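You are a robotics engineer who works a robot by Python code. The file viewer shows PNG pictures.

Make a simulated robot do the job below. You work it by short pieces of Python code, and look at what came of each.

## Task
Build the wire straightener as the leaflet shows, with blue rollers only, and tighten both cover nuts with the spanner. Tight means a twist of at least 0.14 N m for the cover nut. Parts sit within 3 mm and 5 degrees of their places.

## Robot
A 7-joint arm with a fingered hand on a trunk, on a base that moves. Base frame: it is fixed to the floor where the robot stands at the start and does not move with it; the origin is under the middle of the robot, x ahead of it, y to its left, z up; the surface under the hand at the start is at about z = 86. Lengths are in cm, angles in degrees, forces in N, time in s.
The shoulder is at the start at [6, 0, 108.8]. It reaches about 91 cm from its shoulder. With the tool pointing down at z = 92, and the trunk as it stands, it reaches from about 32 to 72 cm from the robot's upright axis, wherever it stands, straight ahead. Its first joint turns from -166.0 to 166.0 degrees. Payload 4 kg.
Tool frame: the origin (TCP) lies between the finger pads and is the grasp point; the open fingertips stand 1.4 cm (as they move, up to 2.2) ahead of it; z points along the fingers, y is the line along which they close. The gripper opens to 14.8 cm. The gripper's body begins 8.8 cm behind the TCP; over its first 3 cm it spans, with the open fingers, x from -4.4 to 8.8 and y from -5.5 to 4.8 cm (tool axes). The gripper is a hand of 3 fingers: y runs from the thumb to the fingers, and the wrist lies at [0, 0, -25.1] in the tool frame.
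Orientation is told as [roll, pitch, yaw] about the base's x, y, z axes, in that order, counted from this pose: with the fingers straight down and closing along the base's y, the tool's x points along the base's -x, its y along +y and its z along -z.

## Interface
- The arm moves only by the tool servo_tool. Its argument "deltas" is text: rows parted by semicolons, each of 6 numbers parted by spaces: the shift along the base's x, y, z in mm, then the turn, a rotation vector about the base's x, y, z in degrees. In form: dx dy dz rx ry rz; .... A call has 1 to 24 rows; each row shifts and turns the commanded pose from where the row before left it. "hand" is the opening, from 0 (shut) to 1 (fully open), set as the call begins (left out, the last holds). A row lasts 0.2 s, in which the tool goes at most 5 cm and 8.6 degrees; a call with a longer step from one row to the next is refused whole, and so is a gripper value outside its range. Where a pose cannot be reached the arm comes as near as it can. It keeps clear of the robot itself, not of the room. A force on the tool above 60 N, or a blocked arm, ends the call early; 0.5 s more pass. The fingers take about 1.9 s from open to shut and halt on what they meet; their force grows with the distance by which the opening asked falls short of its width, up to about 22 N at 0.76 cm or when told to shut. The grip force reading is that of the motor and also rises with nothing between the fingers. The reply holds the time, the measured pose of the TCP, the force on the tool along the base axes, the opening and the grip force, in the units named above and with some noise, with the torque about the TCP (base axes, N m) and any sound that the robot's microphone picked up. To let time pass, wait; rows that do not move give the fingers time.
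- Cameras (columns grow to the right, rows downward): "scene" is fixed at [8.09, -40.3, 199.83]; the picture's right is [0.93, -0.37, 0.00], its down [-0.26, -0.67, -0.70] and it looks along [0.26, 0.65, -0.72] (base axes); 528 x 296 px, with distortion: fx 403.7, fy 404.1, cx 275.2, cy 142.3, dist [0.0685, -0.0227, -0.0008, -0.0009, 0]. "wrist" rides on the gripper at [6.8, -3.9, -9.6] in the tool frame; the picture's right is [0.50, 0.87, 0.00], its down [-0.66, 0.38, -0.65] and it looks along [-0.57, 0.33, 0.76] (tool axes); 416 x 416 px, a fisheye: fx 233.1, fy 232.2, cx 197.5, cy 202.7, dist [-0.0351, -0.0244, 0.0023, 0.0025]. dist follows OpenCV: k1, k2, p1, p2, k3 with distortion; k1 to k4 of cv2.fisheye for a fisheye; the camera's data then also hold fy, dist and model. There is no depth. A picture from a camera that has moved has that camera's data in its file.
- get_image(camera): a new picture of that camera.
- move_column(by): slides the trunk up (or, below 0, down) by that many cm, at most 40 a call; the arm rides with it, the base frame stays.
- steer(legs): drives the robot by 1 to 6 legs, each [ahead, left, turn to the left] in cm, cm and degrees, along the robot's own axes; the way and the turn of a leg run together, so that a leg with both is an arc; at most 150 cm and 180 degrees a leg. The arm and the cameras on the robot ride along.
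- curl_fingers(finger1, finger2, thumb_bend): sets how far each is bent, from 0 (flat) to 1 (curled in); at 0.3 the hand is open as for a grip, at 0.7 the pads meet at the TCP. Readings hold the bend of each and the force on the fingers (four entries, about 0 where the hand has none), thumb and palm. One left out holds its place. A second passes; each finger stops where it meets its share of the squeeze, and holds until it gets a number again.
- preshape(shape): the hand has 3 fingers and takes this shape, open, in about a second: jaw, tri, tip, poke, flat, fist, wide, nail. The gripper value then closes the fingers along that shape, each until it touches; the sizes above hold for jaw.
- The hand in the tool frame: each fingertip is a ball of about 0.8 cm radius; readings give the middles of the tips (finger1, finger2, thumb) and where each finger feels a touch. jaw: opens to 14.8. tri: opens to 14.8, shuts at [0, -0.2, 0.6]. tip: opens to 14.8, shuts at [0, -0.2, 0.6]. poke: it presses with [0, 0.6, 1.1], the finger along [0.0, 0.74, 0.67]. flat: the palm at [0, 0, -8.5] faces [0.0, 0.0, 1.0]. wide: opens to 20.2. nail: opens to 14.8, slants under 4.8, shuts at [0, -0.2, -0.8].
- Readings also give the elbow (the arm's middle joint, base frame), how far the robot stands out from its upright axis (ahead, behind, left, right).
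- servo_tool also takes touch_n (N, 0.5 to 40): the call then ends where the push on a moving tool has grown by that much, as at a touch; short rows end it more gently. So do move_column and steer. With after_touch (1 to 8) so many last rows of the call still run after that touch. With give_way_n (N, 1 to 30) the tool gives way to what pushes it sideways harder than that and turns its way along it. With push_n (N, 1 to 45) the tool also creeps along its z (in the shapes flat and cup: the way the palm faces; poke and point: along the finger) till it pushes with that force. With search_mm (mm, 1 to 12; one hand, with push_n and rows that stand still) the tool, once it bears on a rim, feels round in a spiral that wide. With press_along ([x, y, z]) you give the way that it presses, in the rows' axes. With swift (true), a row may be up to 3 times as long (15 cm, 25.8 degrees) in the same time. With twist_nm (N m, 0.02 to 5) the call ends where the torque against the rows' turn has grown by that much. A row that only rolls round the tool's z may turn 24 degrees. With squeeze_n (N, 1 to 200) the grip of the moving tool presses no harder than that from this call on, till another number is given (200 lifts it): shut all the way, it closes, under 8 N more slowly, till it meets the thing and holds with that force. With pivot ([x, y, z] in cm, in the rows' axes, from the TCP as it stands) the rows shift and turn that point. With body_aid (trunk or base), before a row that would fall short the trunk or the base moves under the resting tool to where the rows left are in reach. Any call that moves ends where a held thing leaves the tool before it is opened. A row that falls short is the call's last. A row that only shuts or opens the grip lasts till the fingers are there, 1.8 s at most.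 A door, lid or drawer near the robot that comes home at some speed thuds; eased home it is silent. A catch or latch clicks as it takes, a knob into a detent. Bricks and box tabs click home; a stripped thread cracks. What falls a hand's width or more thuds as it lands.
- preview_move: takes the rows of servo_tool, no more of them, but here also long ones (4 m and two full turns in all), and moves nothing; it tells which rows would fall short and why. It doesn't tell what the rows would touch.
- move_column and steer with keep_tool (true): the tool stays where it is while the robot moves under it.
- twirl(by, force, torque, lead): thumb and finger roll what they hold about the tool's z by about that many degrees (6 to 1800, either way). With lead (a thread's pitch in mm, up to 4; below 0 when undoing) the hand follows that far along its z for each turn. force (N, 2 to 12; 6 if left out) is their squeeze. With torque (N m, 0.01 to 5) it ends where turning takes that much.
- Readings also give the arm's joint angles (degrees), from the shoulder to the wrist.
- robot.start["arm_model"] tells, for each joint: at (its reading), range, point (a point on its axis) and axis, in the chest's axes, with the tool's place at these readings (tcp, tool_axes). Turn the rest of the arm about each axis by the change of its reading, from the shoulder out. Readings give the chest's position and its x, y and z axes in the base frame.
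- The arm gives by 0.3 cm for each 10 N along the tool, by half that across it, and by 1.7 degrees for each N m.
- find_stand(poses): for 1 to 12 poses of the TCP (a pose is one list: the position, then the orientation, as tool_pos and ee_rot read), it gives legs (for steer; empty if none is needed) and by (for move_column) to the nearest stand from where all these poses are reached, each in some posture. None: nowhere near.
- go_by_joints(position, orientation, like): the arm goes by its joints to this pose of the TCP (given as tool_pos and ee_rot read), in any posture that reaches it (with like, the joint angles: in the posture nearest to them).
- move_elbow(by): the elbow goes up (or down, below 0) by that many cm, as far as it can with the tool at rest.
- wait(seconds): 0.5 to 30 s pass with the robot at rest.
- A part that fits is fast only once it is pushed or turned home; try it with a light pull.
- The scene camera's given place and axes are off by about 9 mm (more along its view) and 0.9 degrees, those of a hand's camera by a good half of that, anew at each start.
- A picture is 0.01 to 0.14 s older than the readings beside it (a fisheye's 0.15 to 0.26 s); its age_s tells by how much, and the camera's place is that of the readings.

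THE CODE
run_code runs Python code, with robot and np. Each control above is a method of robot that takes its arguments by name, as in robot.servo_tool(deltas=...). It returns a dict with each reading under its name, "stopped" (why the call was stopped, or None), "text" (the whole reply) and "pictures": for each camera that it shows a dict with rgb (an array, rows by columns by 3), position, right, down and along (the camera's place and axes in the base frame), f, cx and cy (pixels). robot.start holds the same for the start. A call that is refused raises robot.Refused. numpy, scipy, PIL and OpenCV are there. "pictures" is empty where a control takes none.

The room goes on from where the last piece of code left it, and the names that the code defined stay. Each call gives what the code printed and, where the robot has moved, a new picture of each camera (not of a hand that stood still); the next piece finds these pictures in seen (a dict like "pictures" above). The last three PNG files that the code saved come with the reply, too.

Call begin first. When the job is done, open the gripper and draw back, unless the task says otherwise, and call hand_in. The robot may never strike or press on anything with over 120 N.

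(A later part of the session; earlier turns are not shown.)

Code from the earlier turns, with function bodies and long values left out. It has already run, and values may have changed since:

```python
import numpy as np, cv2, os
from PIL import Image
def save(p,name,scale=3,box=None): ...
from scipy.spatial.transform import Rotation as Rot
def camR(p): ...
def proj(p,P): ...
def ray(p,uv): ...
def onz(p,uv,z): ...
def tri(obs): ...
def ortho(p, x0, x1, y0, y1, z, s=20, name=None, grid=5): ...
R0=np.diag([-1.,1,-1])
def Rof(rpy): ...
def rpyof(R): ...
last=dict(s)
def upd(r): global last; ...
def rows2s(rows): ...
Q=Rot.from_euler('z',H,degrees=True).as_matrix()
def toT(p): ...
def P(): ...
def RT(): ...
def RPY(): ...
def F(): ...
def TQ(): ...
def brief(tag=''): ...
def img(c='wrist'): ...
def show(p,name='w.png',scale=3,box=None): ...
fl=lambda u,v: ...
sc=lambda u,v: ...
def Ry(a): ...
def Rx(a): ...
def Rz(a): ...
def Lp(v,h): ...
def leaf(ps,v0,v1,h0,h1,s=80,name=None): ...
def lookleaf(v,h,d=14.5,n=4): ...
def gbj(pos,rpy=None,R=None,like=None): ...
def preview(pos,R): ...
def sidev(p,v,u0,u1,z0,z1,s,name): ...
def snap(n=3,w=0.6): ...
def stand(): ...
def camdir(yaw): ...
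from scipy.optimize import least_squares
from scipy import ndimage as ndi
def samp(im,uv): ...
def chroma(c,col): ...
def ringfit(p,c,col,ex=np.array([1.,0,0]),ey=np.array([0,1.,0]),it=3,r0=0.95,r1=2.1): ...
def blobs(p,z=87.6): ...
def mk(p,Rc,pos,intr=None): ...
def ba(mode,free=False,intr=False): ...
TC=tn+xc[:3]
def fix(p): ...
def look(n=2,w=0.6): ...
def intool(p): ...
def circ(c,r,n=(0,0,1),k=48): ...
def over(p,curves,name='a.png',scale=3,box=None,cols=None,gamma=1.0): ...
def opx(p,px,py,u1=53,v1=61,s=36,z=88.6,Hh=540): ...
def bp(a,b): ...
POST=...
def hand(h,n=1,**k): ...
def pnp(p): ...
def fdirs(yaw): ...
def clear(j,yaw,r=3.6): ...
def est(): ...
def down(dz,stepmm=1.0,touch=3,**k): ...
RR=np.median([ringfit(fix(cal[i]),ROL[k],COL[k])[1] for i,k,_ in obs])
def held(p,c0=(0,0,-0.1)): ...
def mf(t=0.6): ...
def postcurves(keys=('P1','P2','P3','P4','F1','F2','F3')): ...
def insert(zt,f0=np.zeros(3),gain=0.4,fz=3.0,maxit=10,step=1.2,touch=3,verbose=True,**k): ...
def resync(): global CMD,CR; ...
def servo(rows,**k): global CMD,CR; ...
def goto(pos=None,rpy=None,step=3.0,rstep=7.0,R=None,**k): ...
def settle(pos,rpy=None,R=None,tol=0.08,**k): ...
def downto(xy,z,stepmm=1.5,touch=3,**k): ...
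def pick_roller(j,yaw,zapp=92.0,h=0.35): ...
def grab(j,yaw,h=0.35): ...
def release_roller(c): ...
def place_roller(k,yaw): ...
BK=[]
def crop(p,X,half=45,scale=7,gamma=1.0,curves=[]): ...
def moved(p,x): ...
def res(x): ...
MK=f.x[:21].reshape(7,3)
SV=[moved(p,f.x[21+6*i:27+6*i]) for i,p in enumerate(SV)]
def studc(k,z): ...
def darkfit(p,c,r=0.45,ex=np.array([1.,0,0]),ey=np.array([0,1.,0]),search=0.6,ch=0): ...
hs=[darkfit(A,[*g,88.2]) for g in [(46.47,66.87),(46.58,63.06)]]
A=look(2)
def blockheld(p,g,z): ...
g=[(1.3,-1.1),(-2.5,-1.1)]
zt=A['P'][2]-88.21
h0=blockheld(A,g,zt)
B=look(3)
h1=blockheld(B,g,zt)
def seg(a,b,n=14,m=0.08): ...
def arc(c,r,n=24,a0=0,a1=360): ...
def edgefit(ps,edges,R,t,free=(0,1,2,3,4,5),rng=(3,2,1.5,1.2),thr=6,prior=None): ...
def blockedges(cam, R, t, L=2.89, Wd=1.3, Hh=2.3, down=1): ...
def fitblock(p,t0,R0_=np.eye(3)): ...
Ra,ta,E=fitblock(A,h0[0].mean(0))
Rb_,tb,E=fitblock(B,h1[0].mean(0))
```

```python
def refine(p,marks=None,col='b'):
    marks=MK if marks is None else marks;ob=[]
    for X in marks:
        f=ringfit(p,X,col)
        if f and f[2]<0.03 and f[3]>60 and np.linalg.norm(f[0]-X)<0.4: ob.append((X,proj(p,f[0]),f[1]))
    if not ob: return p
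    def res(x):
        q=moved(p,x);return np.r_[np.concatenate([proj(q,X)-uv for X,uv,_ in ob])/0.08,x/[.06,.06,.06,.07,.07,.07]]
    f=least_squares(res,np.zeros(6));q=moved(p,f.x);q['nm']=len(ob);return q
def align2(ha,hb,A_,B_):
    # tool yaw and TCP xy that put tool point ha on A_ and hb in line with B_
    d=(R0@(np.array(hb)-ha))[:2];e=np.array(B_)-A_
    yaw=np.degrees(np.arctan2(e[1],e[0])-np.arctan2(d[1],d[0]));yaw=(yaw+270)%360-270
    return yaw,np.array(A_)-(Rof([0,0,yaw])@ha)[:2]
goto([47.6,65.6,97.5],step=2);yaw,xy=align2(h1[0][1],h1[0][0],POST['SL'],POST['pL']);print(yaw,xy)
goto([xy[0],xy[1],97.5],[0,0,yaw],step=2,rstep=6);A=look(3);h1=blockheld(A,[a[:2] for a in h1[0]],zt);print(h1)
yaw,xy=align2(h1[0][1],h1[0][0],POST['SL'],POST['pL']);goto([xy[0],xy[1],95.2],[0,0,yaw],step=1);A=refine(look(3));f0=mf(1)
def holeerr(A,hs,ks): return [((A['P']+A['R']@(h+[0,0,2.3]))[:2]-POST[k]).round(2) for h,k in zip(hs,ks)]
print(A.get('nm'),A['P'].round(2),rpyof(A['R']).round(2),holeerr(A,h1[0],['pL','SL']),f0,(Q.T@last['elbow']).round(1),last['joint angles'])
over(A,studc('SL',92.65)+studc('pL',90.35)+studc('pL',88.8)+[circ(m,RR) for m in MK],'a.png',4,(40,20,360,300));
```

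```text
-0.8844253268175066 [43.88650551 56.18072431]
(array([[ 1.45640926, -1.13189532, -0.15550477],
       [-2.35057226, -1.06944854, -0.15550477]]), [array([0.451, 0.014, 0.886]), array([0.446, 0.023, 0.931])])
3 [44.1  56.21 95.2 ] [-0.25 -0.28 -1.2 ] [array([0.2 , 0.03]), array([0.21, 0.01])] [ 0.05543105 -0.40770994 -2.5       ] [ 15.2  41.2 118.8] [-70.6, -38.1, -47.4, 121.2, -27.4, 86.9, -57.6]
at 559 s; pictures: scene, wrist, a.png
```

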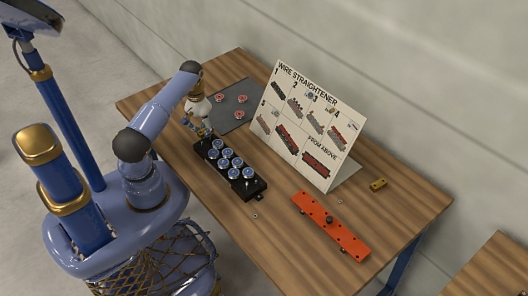

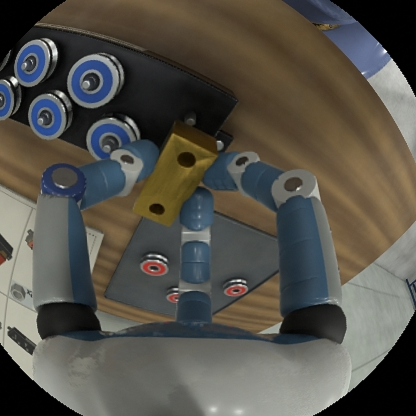

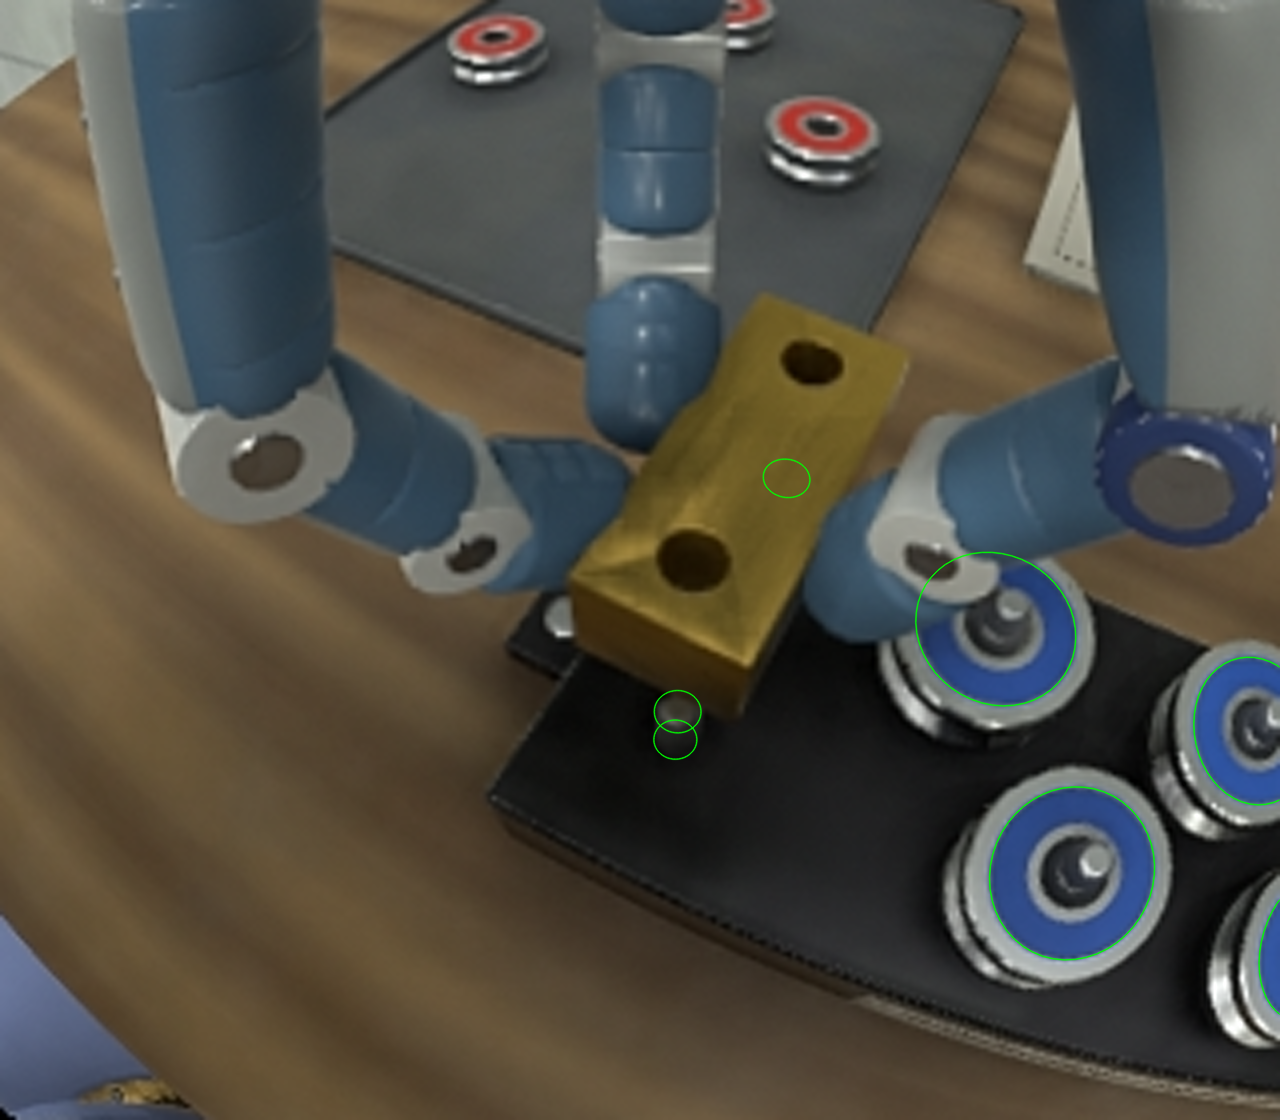

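```python
def vservo(hs,ks,n=4,tol=0.05,dz=2.3):
    for i in range(n):
        A=refine(look(2,0.5));e=np.array([(A['P']+A['R']@(h+[0,0,dz]))[:2]-POST[k] for h,k in zip(hs,ks)]);print('  err',e.round(2).tolist(),'z',A['P'][2].round(2),A.get('nm'))
        if np.abs(e[0]).max()<tol: break
        servo([[-e[0][0]*8,-e[0][1]*8,0,0,0,0]])
    return A
A=vservo(h1[0][::-1],['SL','pL'])
r=down(1.2,0.8,3);brief();print(mf()-f0,last['finger forces']);A=refine(look(2));h2=blockheld(A,[a[:2] for a in h1[0]],zt);print(A['P'],h2[0].round(2),holeerr(A,h2[0],['pL','SL']))
```

```text
err [[0.2, 0.01], [0.2, 0.03]] z 95.2 3
  err [[0.06, -0.01], [0.06, 0.02]] z 95.22 3
  err [[-0.08, -0.02], [-0.09, 0.01]] z 95.23 3
  err [[-0.08, -0.02], [-0.09, 0.01]] z 95.23 3
 t 564.9 P [43.98 56.25 94.58] rpy [-0.2 -0.4 -1. ] F [-0.2 -0.2 -0.2] T [-0.03 -0.04  0.03] gap 3.14 gf 13.7 stop stopped in row 12: the force on the tool changed by as much as was asked; the commanded pose now lies on the row's line, as far along as the tool got
[0.00221564 0.2308573  1.4       ] [8.0, 9.6, 0.0, 0.1, 17.5, 0.1]
[43.91982858 56.24767632 94.62805809] [[ 1.48 -1.18 -0.16]
 [-2.41 -1.12 -0.16]] [array([-0.02,  0.04]), array([0.07, 0.  ])]
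at 566 s; pictures: scene, wrist
```

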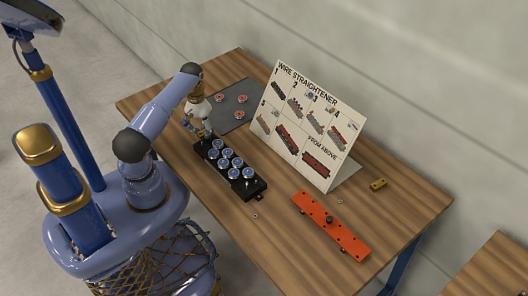

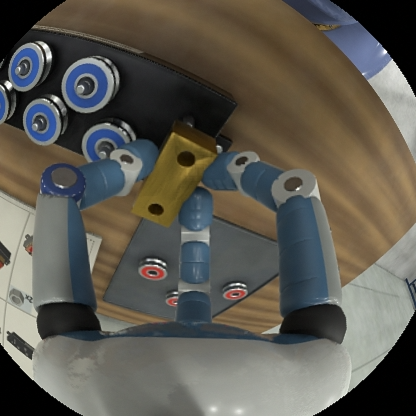

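```python
Rc,tc,E=fitblock(A,h2[0].mean(0))
print(last['fingertips'],last['touch'],TQ())
Image.fromarray(np.hstack([over(intool(p),[e[0]@R.T+t for e in E],None,7,(115,105,245,245),gamma=0.7) for p,R,t in ((B,Rb_,tb),(A,Rc,tc))])).save('a.png')
Rbias=Ra.copy()
for R,t in ((Rb_,tb),(Rc,tc)):
    Rr=R@Rbias.T;print([(t+R@np.array([x,0,0])+Rr@np.array([0,0,2.3])).round(2) for x in (1.905,-1.905)])
```

```text
block in hand t [-0.501 -1.124 -0.086] rot [-1.21 -2.36 -0.31] err 0.184 145
[[1.12, 0.81, 0.26], [-0.93, 0.71, 0.31], [0.05, -2.86, 0.59]] [[1.16, 0.08, 0.45], [-0.86, 0.18, 0.41], [0.05, -2.39, 0.58]] [-0.0124934  -0.03799888 -0.01      ]
[array([ 1.34, -1.09,  2.29]), array([-2.46, -1.04,  2.23])]
[array([ 1.33, -1.15,  2.29]), array([-2.47, -1.13,  2.13])]
at 566 s; pictures: a.png
```

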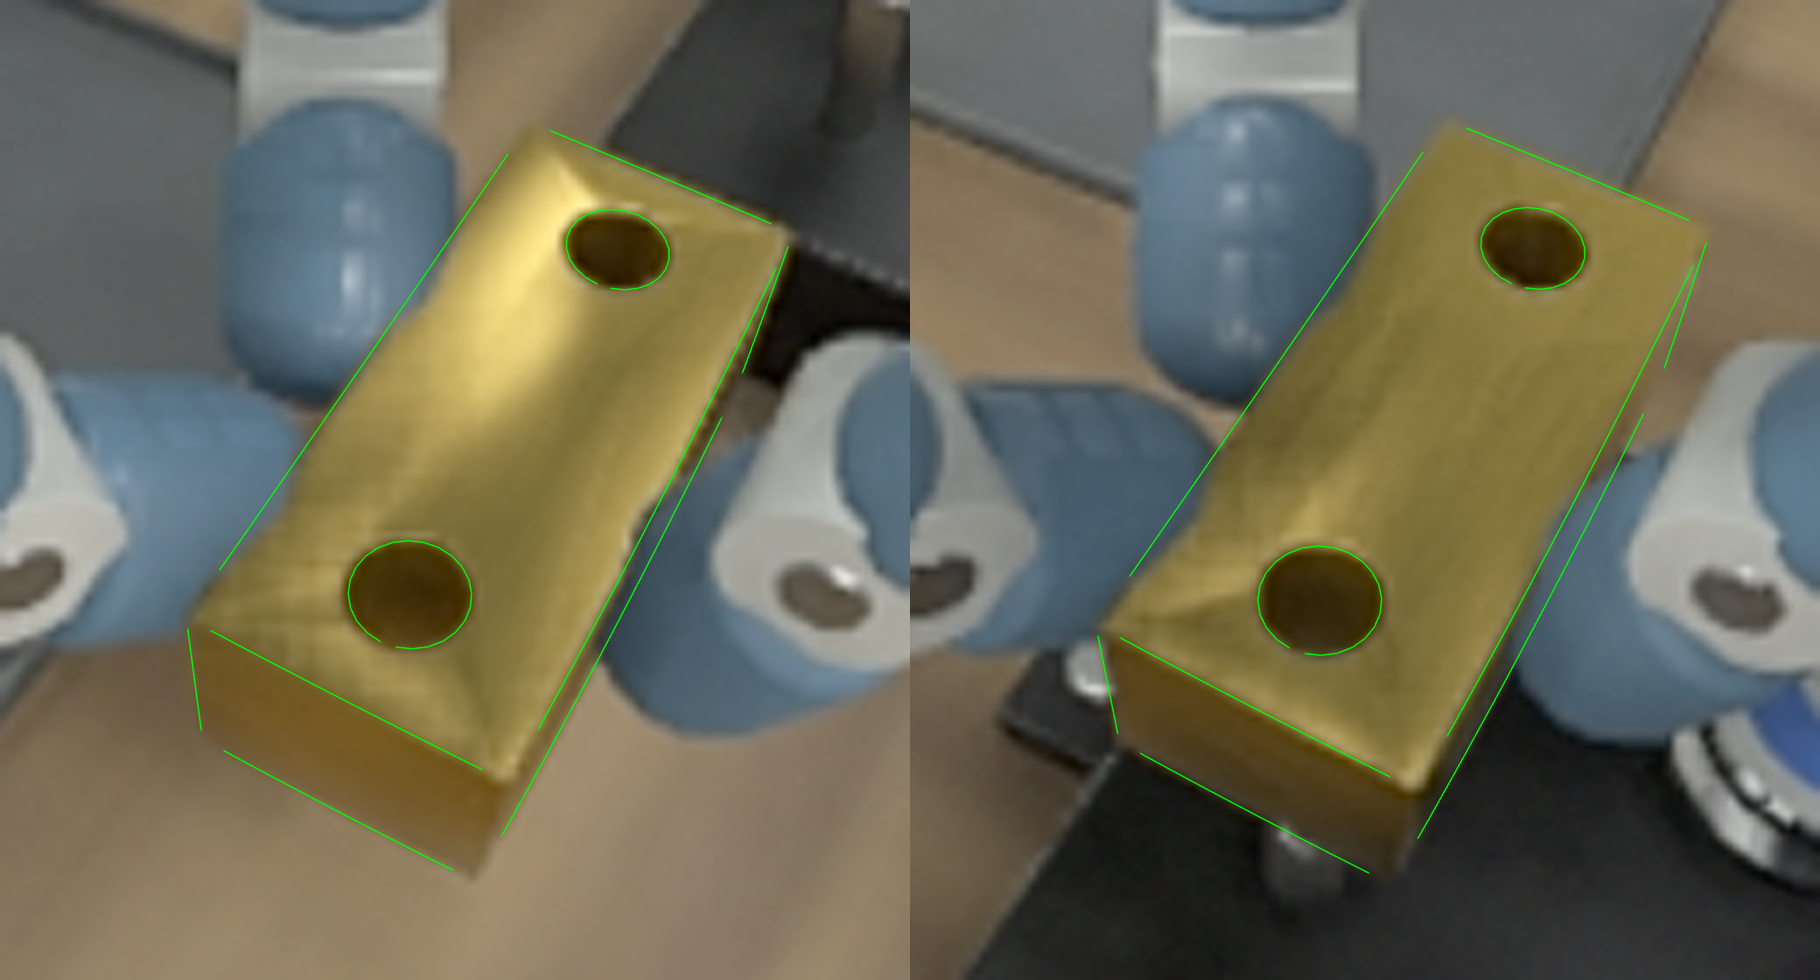

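```python
for i in range(3):
    servo([[-0.6,0,-0.2,0,0,0]]);f=mf(0.8)-f0;A=refine(look(1,0.5));h2=blockheld(A,[a[:2] for a in h1[0]],zt);print(A['P'].round(2),f.round(1),h2[0][:,:2].round(2).tolist())
    if f[2]<0.4: break
```

```text
[43.92 56.25 94.63] [-0.1 -0.5  1.4] [[1.48, -1.18], [-2.41, -1.12]]
[43.79 56.24 94.53] [ 0.3  0.3 -0.2] [[1.45, -1.17], [-2.39, -1.13]]
at 569 s; pictures: scene, wrist
```

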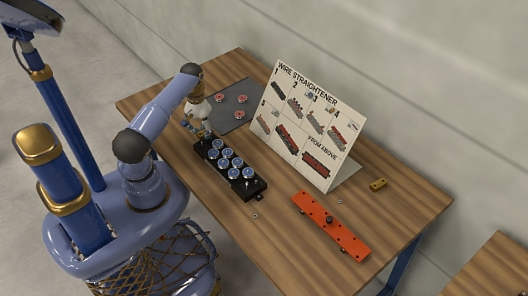

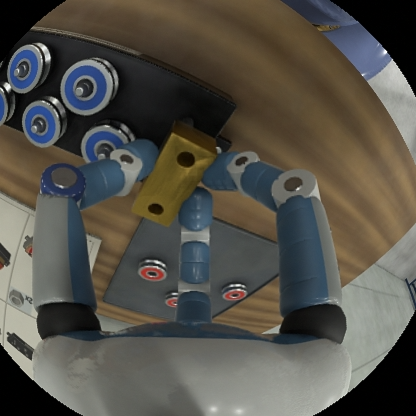

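```python
ok=insert(92.95,f0,maxit=5,step=1.0);brief();A=refine(look(2));h2=blockheld(A,[a[:2] for a in h1[0]],zt);print(ok,A['P'].round(2),h2[0].round(2),holeerr(A,h2[0],['pL','SL']),mf()-f0)
over(A,studc('SL',92.65)+studc('pL',90.35)+studc('pL',88.8),'a.png',6,(90,80,290,270));
```

```text
z [43.73 56.27 94.46] f [ 0.6  0.3 -0. ] T [ 0.03 -0.02  0.01]
  z [43.79 56.24 93.55] f [ 0.  -0.1  1.5] T [ 0.01 -0.03  0.  ]
  z [43.64 56.28 93.52] f [ 0.8 -0.1 -0.4] T [ 0.01 -0.   -0.02]
  z [43.75 56.25 92.61] f [ 0.4 -0.9 -0.2] T [ 0.02  0.   -0.01]
 t 578.0 P [43.75 56.25 92.61] rpy [ 0.  0. -1.] F [-0.2 -0.7 -2.5] T [ 0.02  0.   -0.01] gap 3.15 gf 13.9 stop None
True [43.83 56.24 92.67] [[ 1.37 -1.13 -0.16]
 [-2.37 -1.2  -0.16]] [array([0.01, 0.08]), array([-0.06, -0.09])] [ 0.18438488 -1.00801896 -0.17      ]
at 579 s; pictures: scene, wrist, a.png
```

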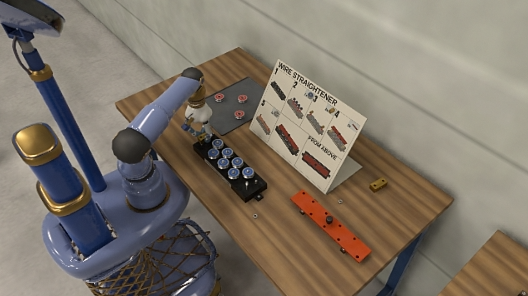

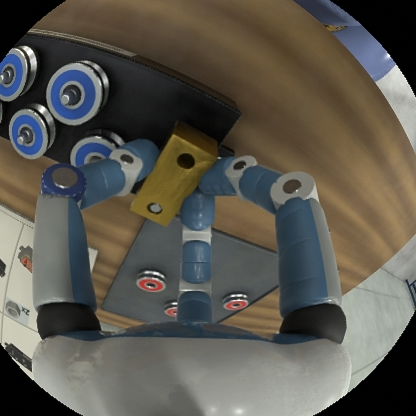

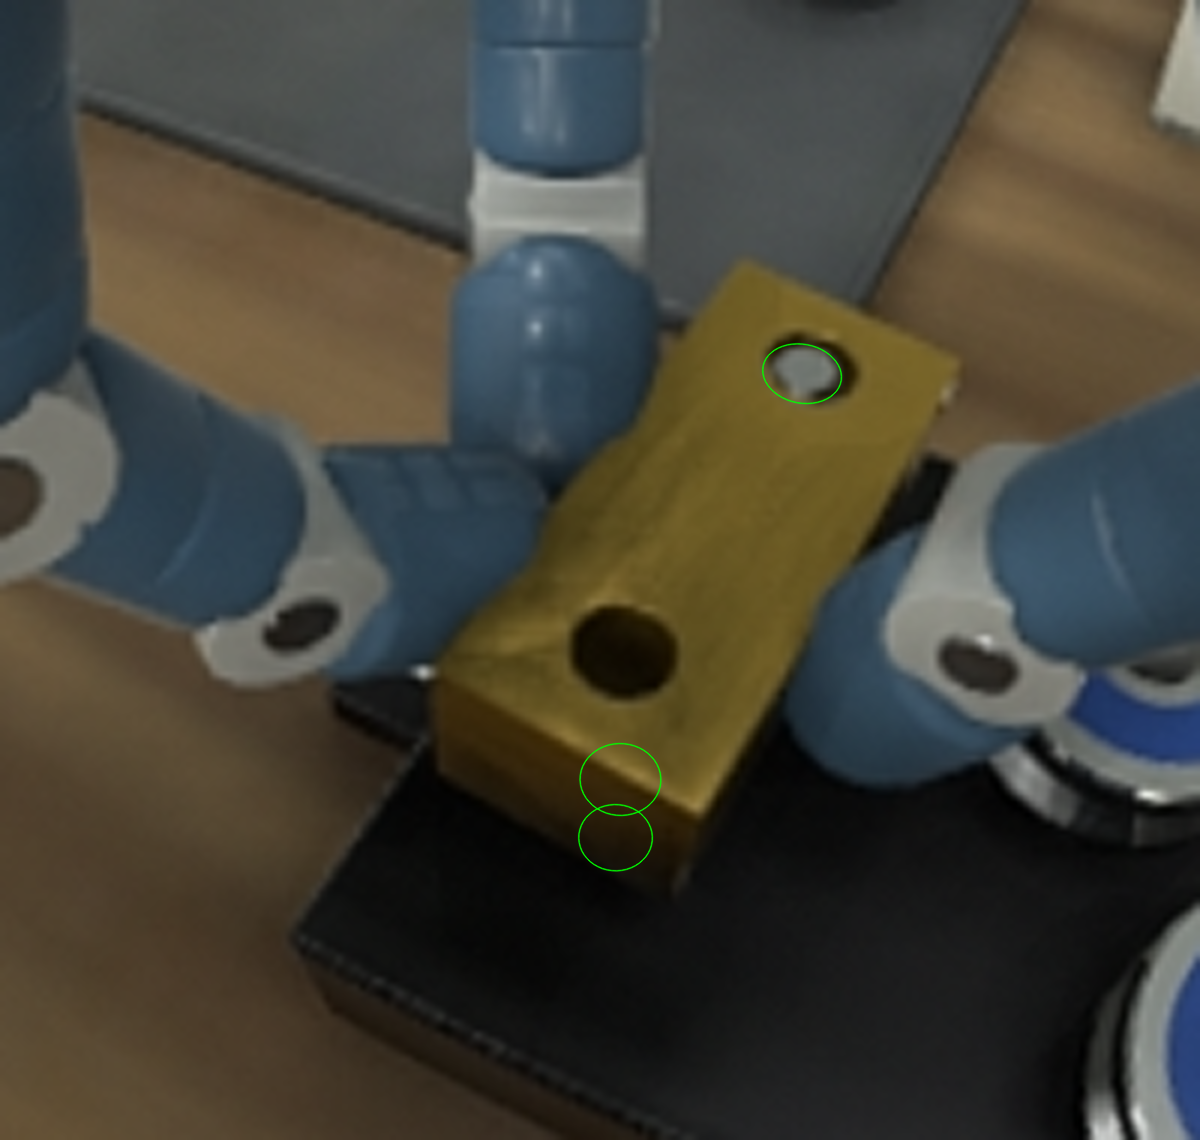

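```python
servo([[0,-0.3,0,0,0,1.5]]);ok=insert(91.0,f0,maxit=5,step=1.0);brief();A=refine(look(2));print(ok,A['P'].round(2),mf()-f0,last['finger forces'])
over(A,studc('SL',92.65)+studc('pL',90.35)+studc('pL',91.1)+studc('SL',91.1),'a.png',6,(90,80,290,270));
```

```text
z [43.74 56.22 92.62] f [-0.9 -0.9  0.2] T [ 0.01 -0.   -0.02]
  z [43.62 56.17 91.12] f [-0.5  0.3  0.6] T [-0.02 -0.03 -0.03]
  z [43.62 56.18 91.11] f [-0.2 -0.   1.2] T [-0.01 -0.01 -0.04]
 t 587.2 P [43.62 56.18 91.11] rpy [0.1 0.  0.4] F [-0.1  0.3 -1. ] T [-0.01 -0.01 -0.04] gap 3.25 gf 14.2 stop None
True [43.77 56.2  91.15] [-0.16774195  0.0340975   0.91      ] [7.7, 9.1, 0.0, 0.0, 17.4, 0.1]
at 588 s; pictures: scene, wrist, a.png
```

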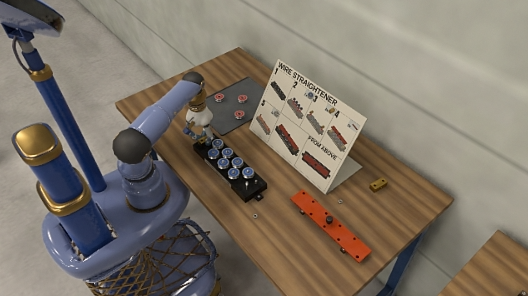

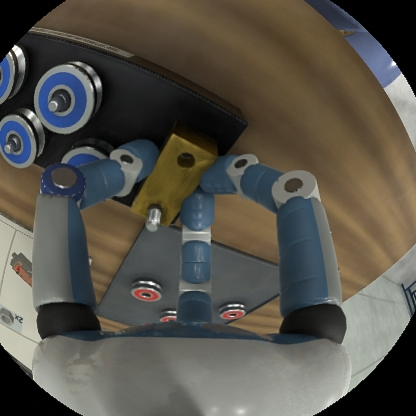

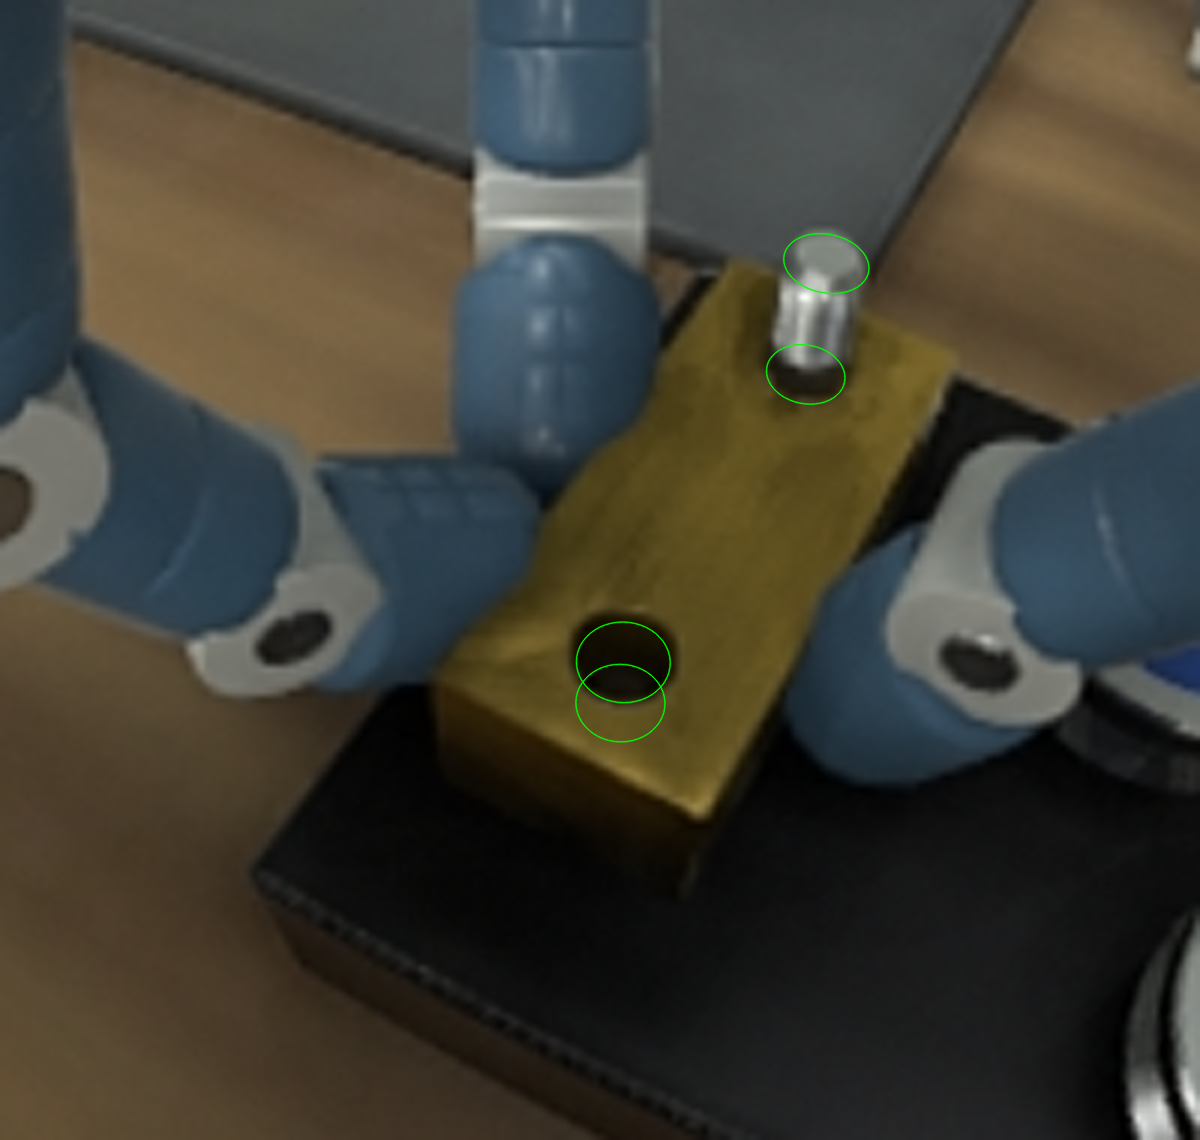

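```python
hand(0.33,2);brief();print(last['finger forces']);servo([[0,0,6,0,0,0]]*4,touch_n=4);brief();servo([[0,0,15,0,0,0]]*3)
A=refine(look(2));goto([47,50,100],[0,0,-60],hand=0.8);B=refine(look(2))
fa=darkfit(A,[*POST['pL'],91.1]);fb=darkfit(B,[*POST['pL'],91.1]);print(fa,fb,tri([(A,proj(A,fa[0])),(B,proj(B,fb[0]))]))
r=upd(robot.move_elbow(by=15));resync();print(r['text'])
show(B,'a.png',4,(0,0,416,260))
```

```text
t 589.9 P [43.58 56.2  91.07] rpy [0.1 0.  0.4] F [ 0.1  0.5 -0.6] T [ 0.01 -0.   -0.01] gap 4.92 gf 0.1 stop None
[0.1, 0.0, 0.1, 0.0, 0.0, 0.0]
 t 591.3 P [43.6  56.1  93.47] rpy [0.1 0.  0.4] F [-0.1  0.3  0.3] T [-0.03 -0.02 -0.02] gap 4.89 gf 0.0 stop None
(array([42.40461501, 55.11597723, 91.1       ]), np.float64(0.45669824324043035), np.float64(0.019211931382508596), np.float64(0.7378648198921333)) (array([42.3305334 , 55.03664794, 91.1       ]), np.float64(0.5362385503794537), np.float64(0.027063128195514072), np.float64(0.6311478725383158)) (array([42.28673651, 55.03231842, 91.50714176]), [array([-0.28, -0.03]), array([ 0.17, -0.19])])
t: 596.6
tool_pos: [29.26, 62.21, 99.98]
ee_rot: [0.0, 0.0, -41.6]
force: [0.1, -1.0, -0.2]
ft_torque: [0.0, 0.01, 0.01]
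finger_gap: 11.84
gripper_force: 0.0
shape: tri
bend: [0.38, 0.38, 0.39]
finger forces: [0.0, 0.0, 0.1, 0.1, 0.0, 0.1]
fingertips: [[5.73, 3.44, 0.54], [-5.84, 3.28, 0.71], [-0.04, -6.64, 0.6]]
joint angles: [-29.2, -15.0, -37.9, 106.2, -9.1, 85.7, -37.6]
elbow: [-2.95, 56.66, 123.99]
out of reach, approached as far as the arm can: row 1
trunk travel left (down, up): [-34.2, 24.8]
robot x, y, heading: [-6.24, 61.0, 17.9]
stands out: [41.7, 34.4, 34.0, 31.2]
chest position: [-6.23, 60.75, 90.71]
chest axes: [[0.9515, 0.3078, 0.0], [-0.3078, 0.9515, -0.0003], [-0.0001, 0.0003, 1.0]]
at 597 s; pictures: scene, wrist, a.png
```

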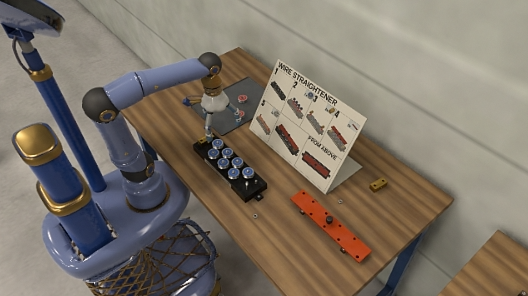

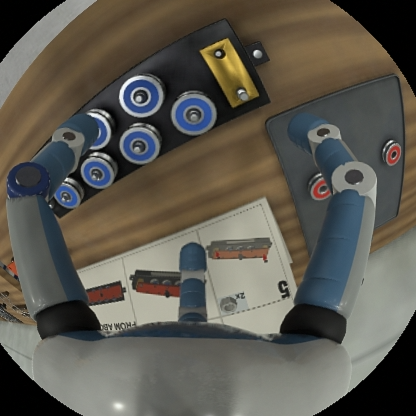

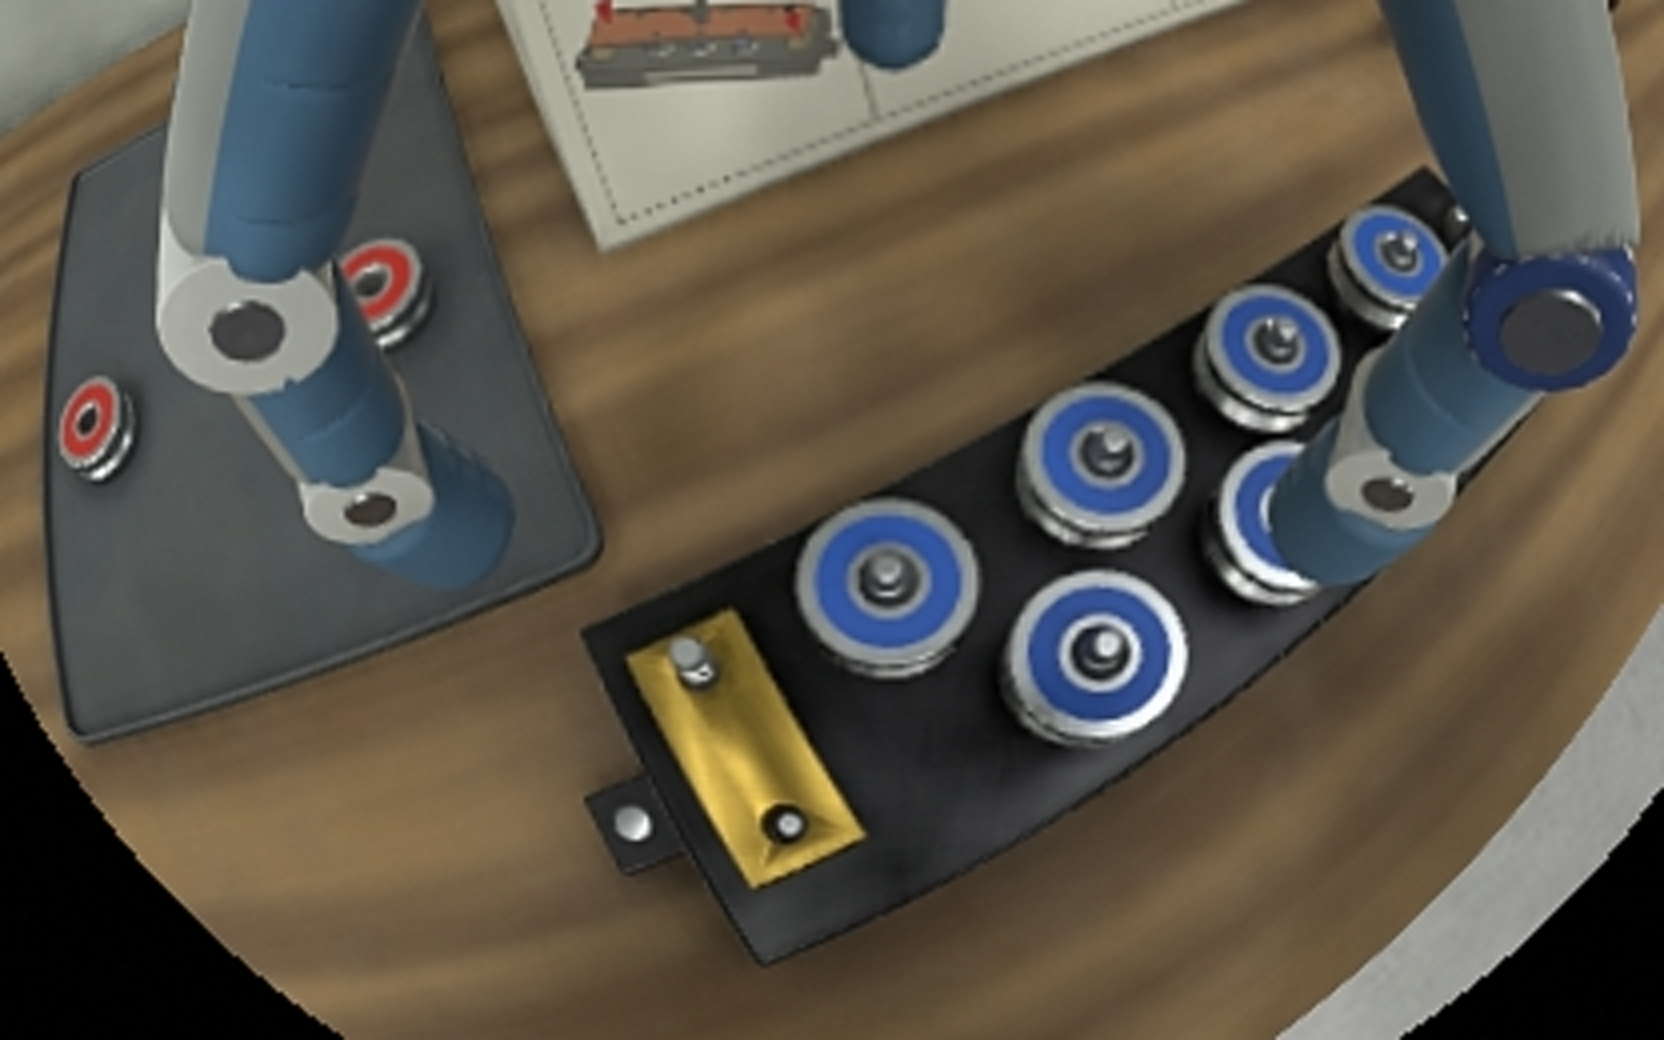

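```python
def steer(legs,**k):
    r=upd(robot.steer(legs=[[float(v) for v in l] for l in legs],**k));resync();print('stand',stand(),r['stopped']);return r
def drive_to(u,v,hd=0.0,**k):
    (su,sv),h,_=stand();d=Rz(-h)[:2,:2]@np.array([u-su,v-sv])
    return steer([[d[0],d[1],0]]+([[0,0,hd-h]] if abs(hd-h)>0.8 else []),**k)
goto([52,57,106],[0,0,-60])
drive_to(9.5,60,touch_n=8);drive_to(9.5,12,touch_n=8);brief()
goto([60,0,104],[0,0,-30],hand=1.0);A=look(2);show(A,'a.png',3);ortho(A,45,92,-20,25,88.2,22,'b.png',grid=5);print(last['joint angles'])
```

```text
stand (array([ 9.51, 60.12]), -0.3, array([ 9.23, 59.68, 90.74])) None
stand (array([ 9.28, 10.33]), -0.5, array([ 9.22, 10.59, 90.67])) None
 t 609.7 P [ 47.79   8.11 106.08] rpy [  0.1   0.1 -60.3] F [ 0.4 -0.3 -0.5] T [-0.03  0.01 -0.01] gap 11.84 gf 0.1 stop None
[-12.3, 21.9, -38.2, 64.1, 13.3, 98.1, -82.1]
at 612 s; pictures: scene, wrist, a.png, b.png
```

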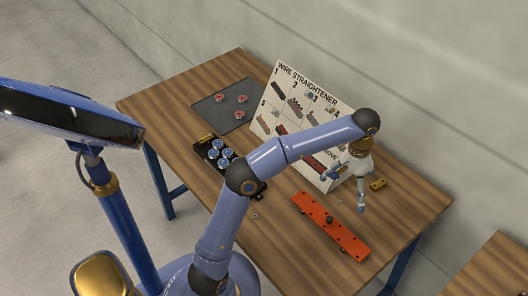

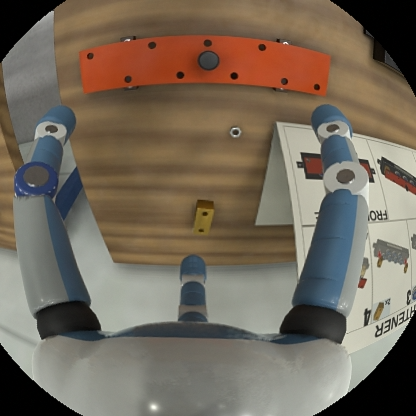

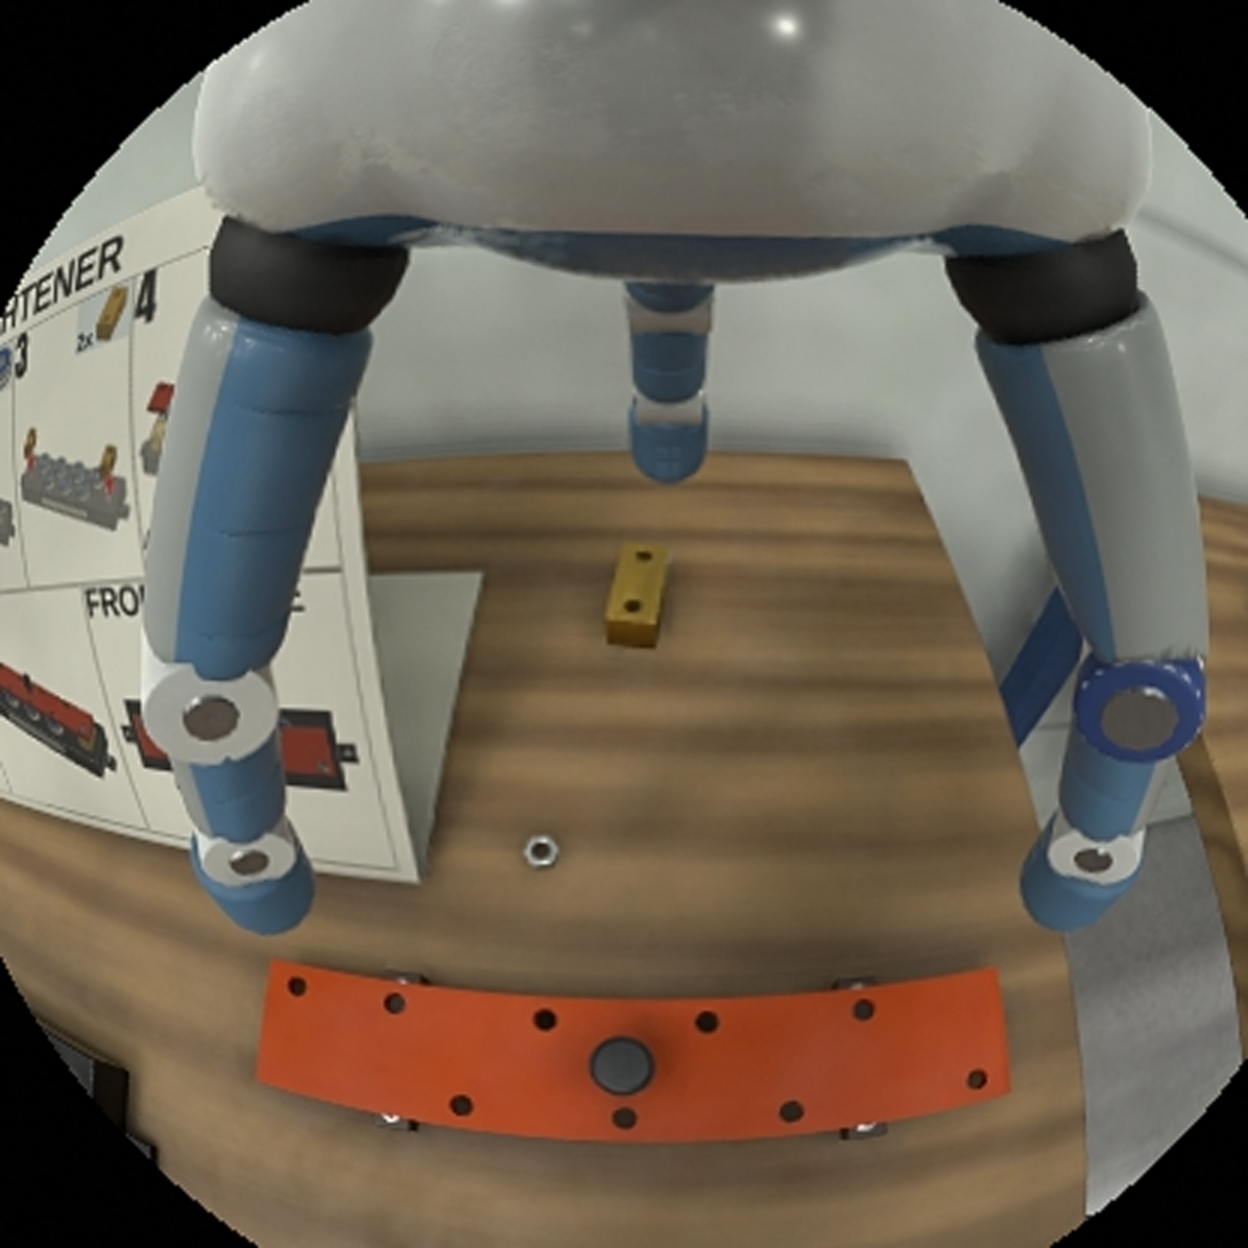

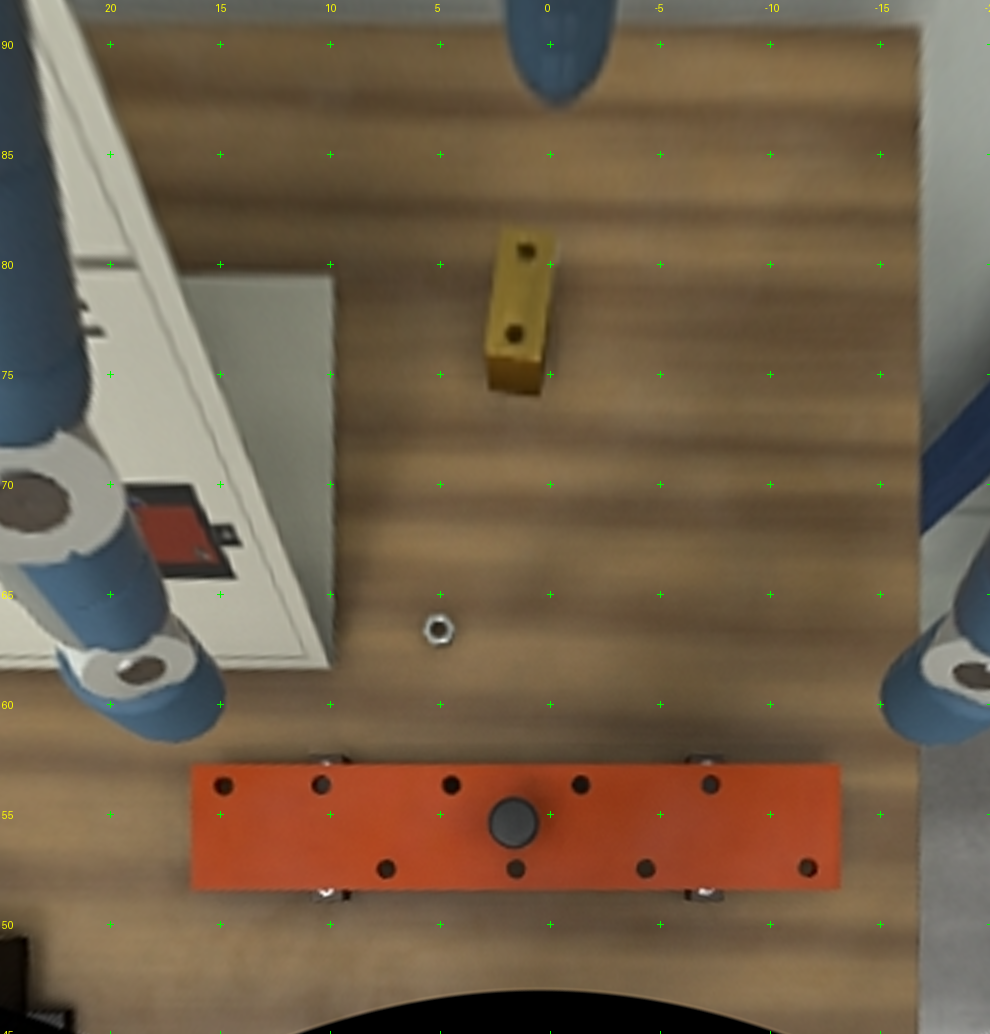

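```python
goto([58,0,100],[0,0,-20],hand=0.42);drive_to(13.2,10.3,touch_n=8)
r=upd(robot.move_elbow(by=10));resync();print(last['joint angles'],(Q.T@last['elbow']).round(1))
preview([79.2,2.2,91.5],Rof([0,0,-8]))
goto([70,1,95],[0,0,-8]);goto([78,2,92],[0,0,-8],step=1.5,touch_n=6);A=look(3);brief();print(last['joint angles'],(Q.T@last['elbow']).round(1))
hs=[darkfit(A,[*g,88.2]) for g in [(80.6,1.1),(76.85,1.65)]];print(hs)
over(A,[circ(h[0],0.45) for h in hs],'a.png',4,(60,40,340,300));
```

```text
stand (array([13.43, 10.94]), -0.4, array([13.15, 10.51, 90.69])) None
[-14.6, 15.9, -36.4, 78.4, 9.3, 88.6, -91.4] [ 31.3  11.3 122.3]
every row is in reach
fingertips at the last pose, as now bent (base frame): [[70.8, 28.2, 90.9], [77.4, 29.4, 90.9], [75.2, 23.0, 90.9]]
 t 620.7 P [77.93  2.03 91.88] rpy [ 0.1  0.2 -8. ] F [-0.4 -0.5 -0.6] T [-0.02  0.02  0.01] gap 6.21 gf 0.0 stop None
[-0.8, 49.8, -26.6, 36.4, 20.2, 96.7, -97.1] [ 46.9   9.2 109.9]
[(array([80.62013747,  1.13297412, 88.2       ]), np.float64(0.43149103836359426), np.float64(0.015100613159034472), np.float64(0.6251667226556489)), (array([76.82747595,  1.65098724, 88.2       ]), np.float64(0.45301437509262754), np.float64(0.01741084007706906), np.float64(0.3361287419046205))]
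at 621 s; pictures: scene, wrist, a.png
```

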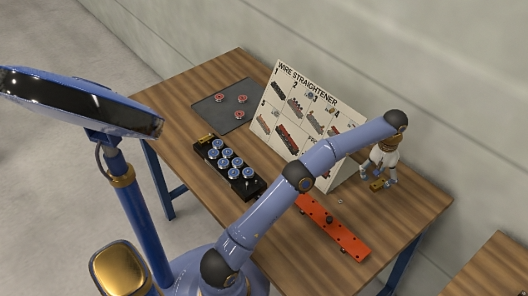

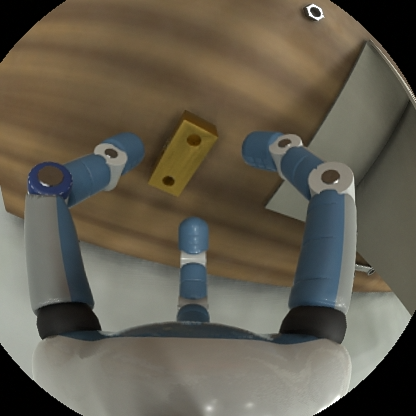

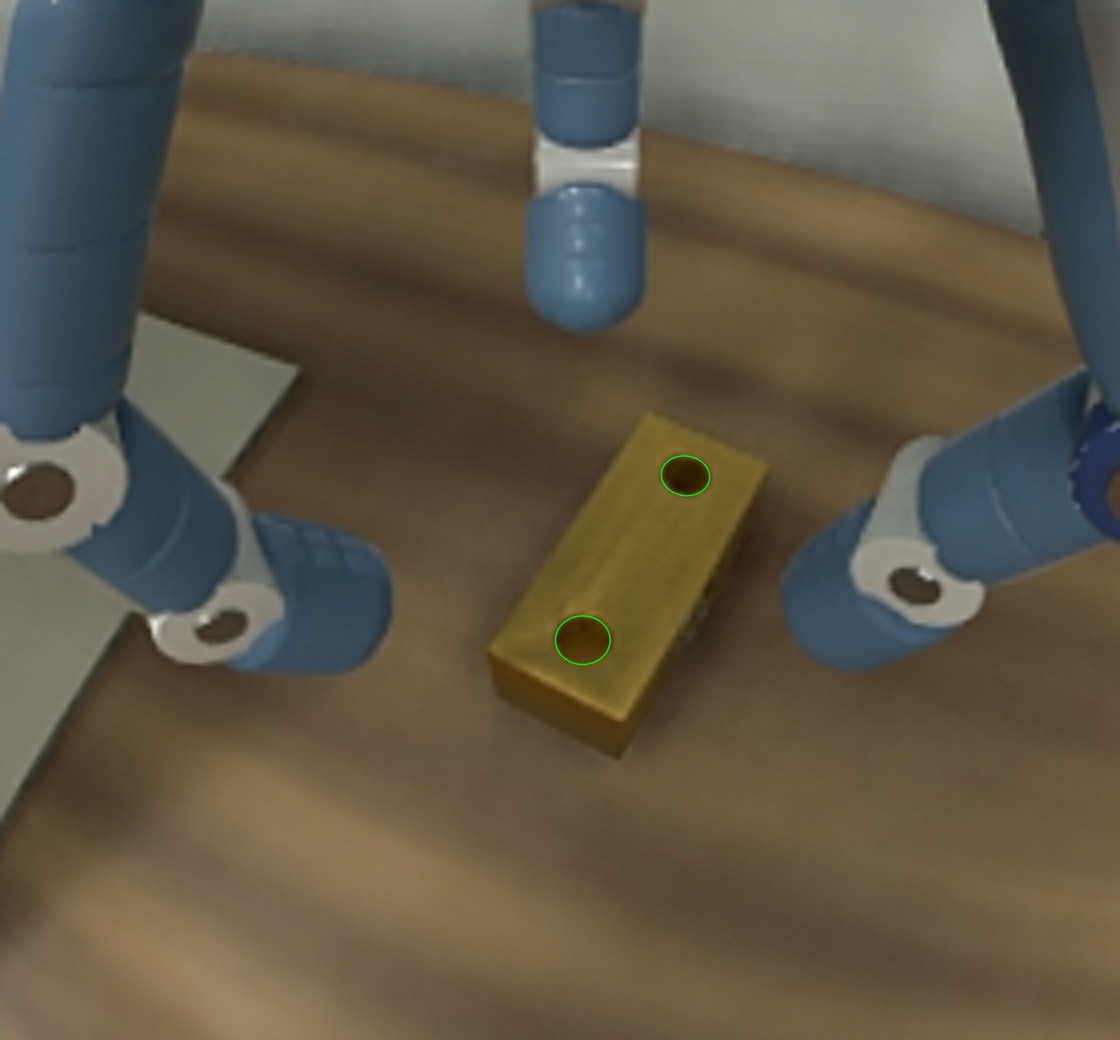

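```python
c=(hs[0][0]+hs[1][0])/2;d=hs[0][0]-hs[1][0];yaw=np.degrees(np.arctan2(d[1],d[0]));xy=(c-Rof([0,0,yaw])@np.array([0.35,-0.85,0]))[:2];print(yaw,xy)
p=settle([xy[0],xy[1],90.3],[0,0,yaw],step=1);print(p);downto(xy,87.85,2.5,2.5);brief()
r=hand(0,3,squeeze_n=14);upd(robot.wait(seconds=0.8));print(last['finger forces'],last['fingertips'],last['touch']);A=look(3)
g=[(2.25,-0.85),(-1.55,-0.85)];zt=A['P'][2]-88.21;h0=blockheld(A,g,zt);print(h0,np.linalg.norm(h0[0][0]-h0[0][1]))
servo([[0,0,4,0,0,0]]*3);goto([74,1.5,92],step=1.5);B=look(3);print(mf(),last['finger forces'],last['fingertips'])
h1=blockheld(B,g,zt);print(h1,np.linalg.norm(h1[0][0]-h1[0][1]))
Ra,ta,E=fitblock(A,h0[0].mean(0));Rb_,tb,E=fitblock(B,h1[0].mean(0))
Image.fromarray(np.hstack([over(intool(p),[e[0]@R.T+t for e in E],None,7,(115,105,245,245),gamma=0.7) for p,R,t in ((A,Ra,ta),(B,Rb_,tb))])).save('a.png')
```

```text
-7.777505312390075 [79.18561467  2.18679727]
[79.13736924  2.27389551 90.34869063]
 t 624.6 P [79.29  2.25 87.98] rpy [ 0.1  0.2 -8. ] F [ 0.5 -0.4 -0.2] T [-0.01 -0.05 -0.01] gap 6.21 gf 0.1 stop None
[9.2, 9.2, 0.0, 0.0, 17.5, 0.1] [[0.9, 0.87, 0.3], [-0.9, 0.86, 0.29], [-0.03, -2.7, 0.63]] [[0.85, 0.26, 0.42], [-0.9, 0.35, 0.36], [0.02, -2.3, 0.58]]
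(array([[ 2.19999216, -0.96488776, -0.15813396],
       [-1.66115389, -0.98513404, -0.15813396]]), [array([0.466, 0.019, 0.367]), array([0.445, 0.017, 0.663])]) 3.8611991342469905
[-0.02616505 -0.55983515 -2.5       ] [9.2, 9.5, 0.1, 0.0, 18.7, 0.0] [[0.97, 0.78, 0.28], [-1.01, 0.82, 0.33], [0.01, -2.82, 0.58]]
(array([[ 2.20527865, -1.00618526, -0.15813396],
       [-1.66728889, -1.03809544, -0.15813396]]), [array([0.455, 0.02 , 0.599]), array([0.451, 0.013, 0.912])]) 3.872699005040907
 block in hand t [ 0.291 -0.984 -0.188] rot [-1.68 -1.14  0.6 ] err 0.152 160
 block in hand t [ 0.287 -1.021 -0.158] rot [-2.12 -1.67  0.68] err 0.178 152
at 632 s; pictures: scene, wrist, a.png
```

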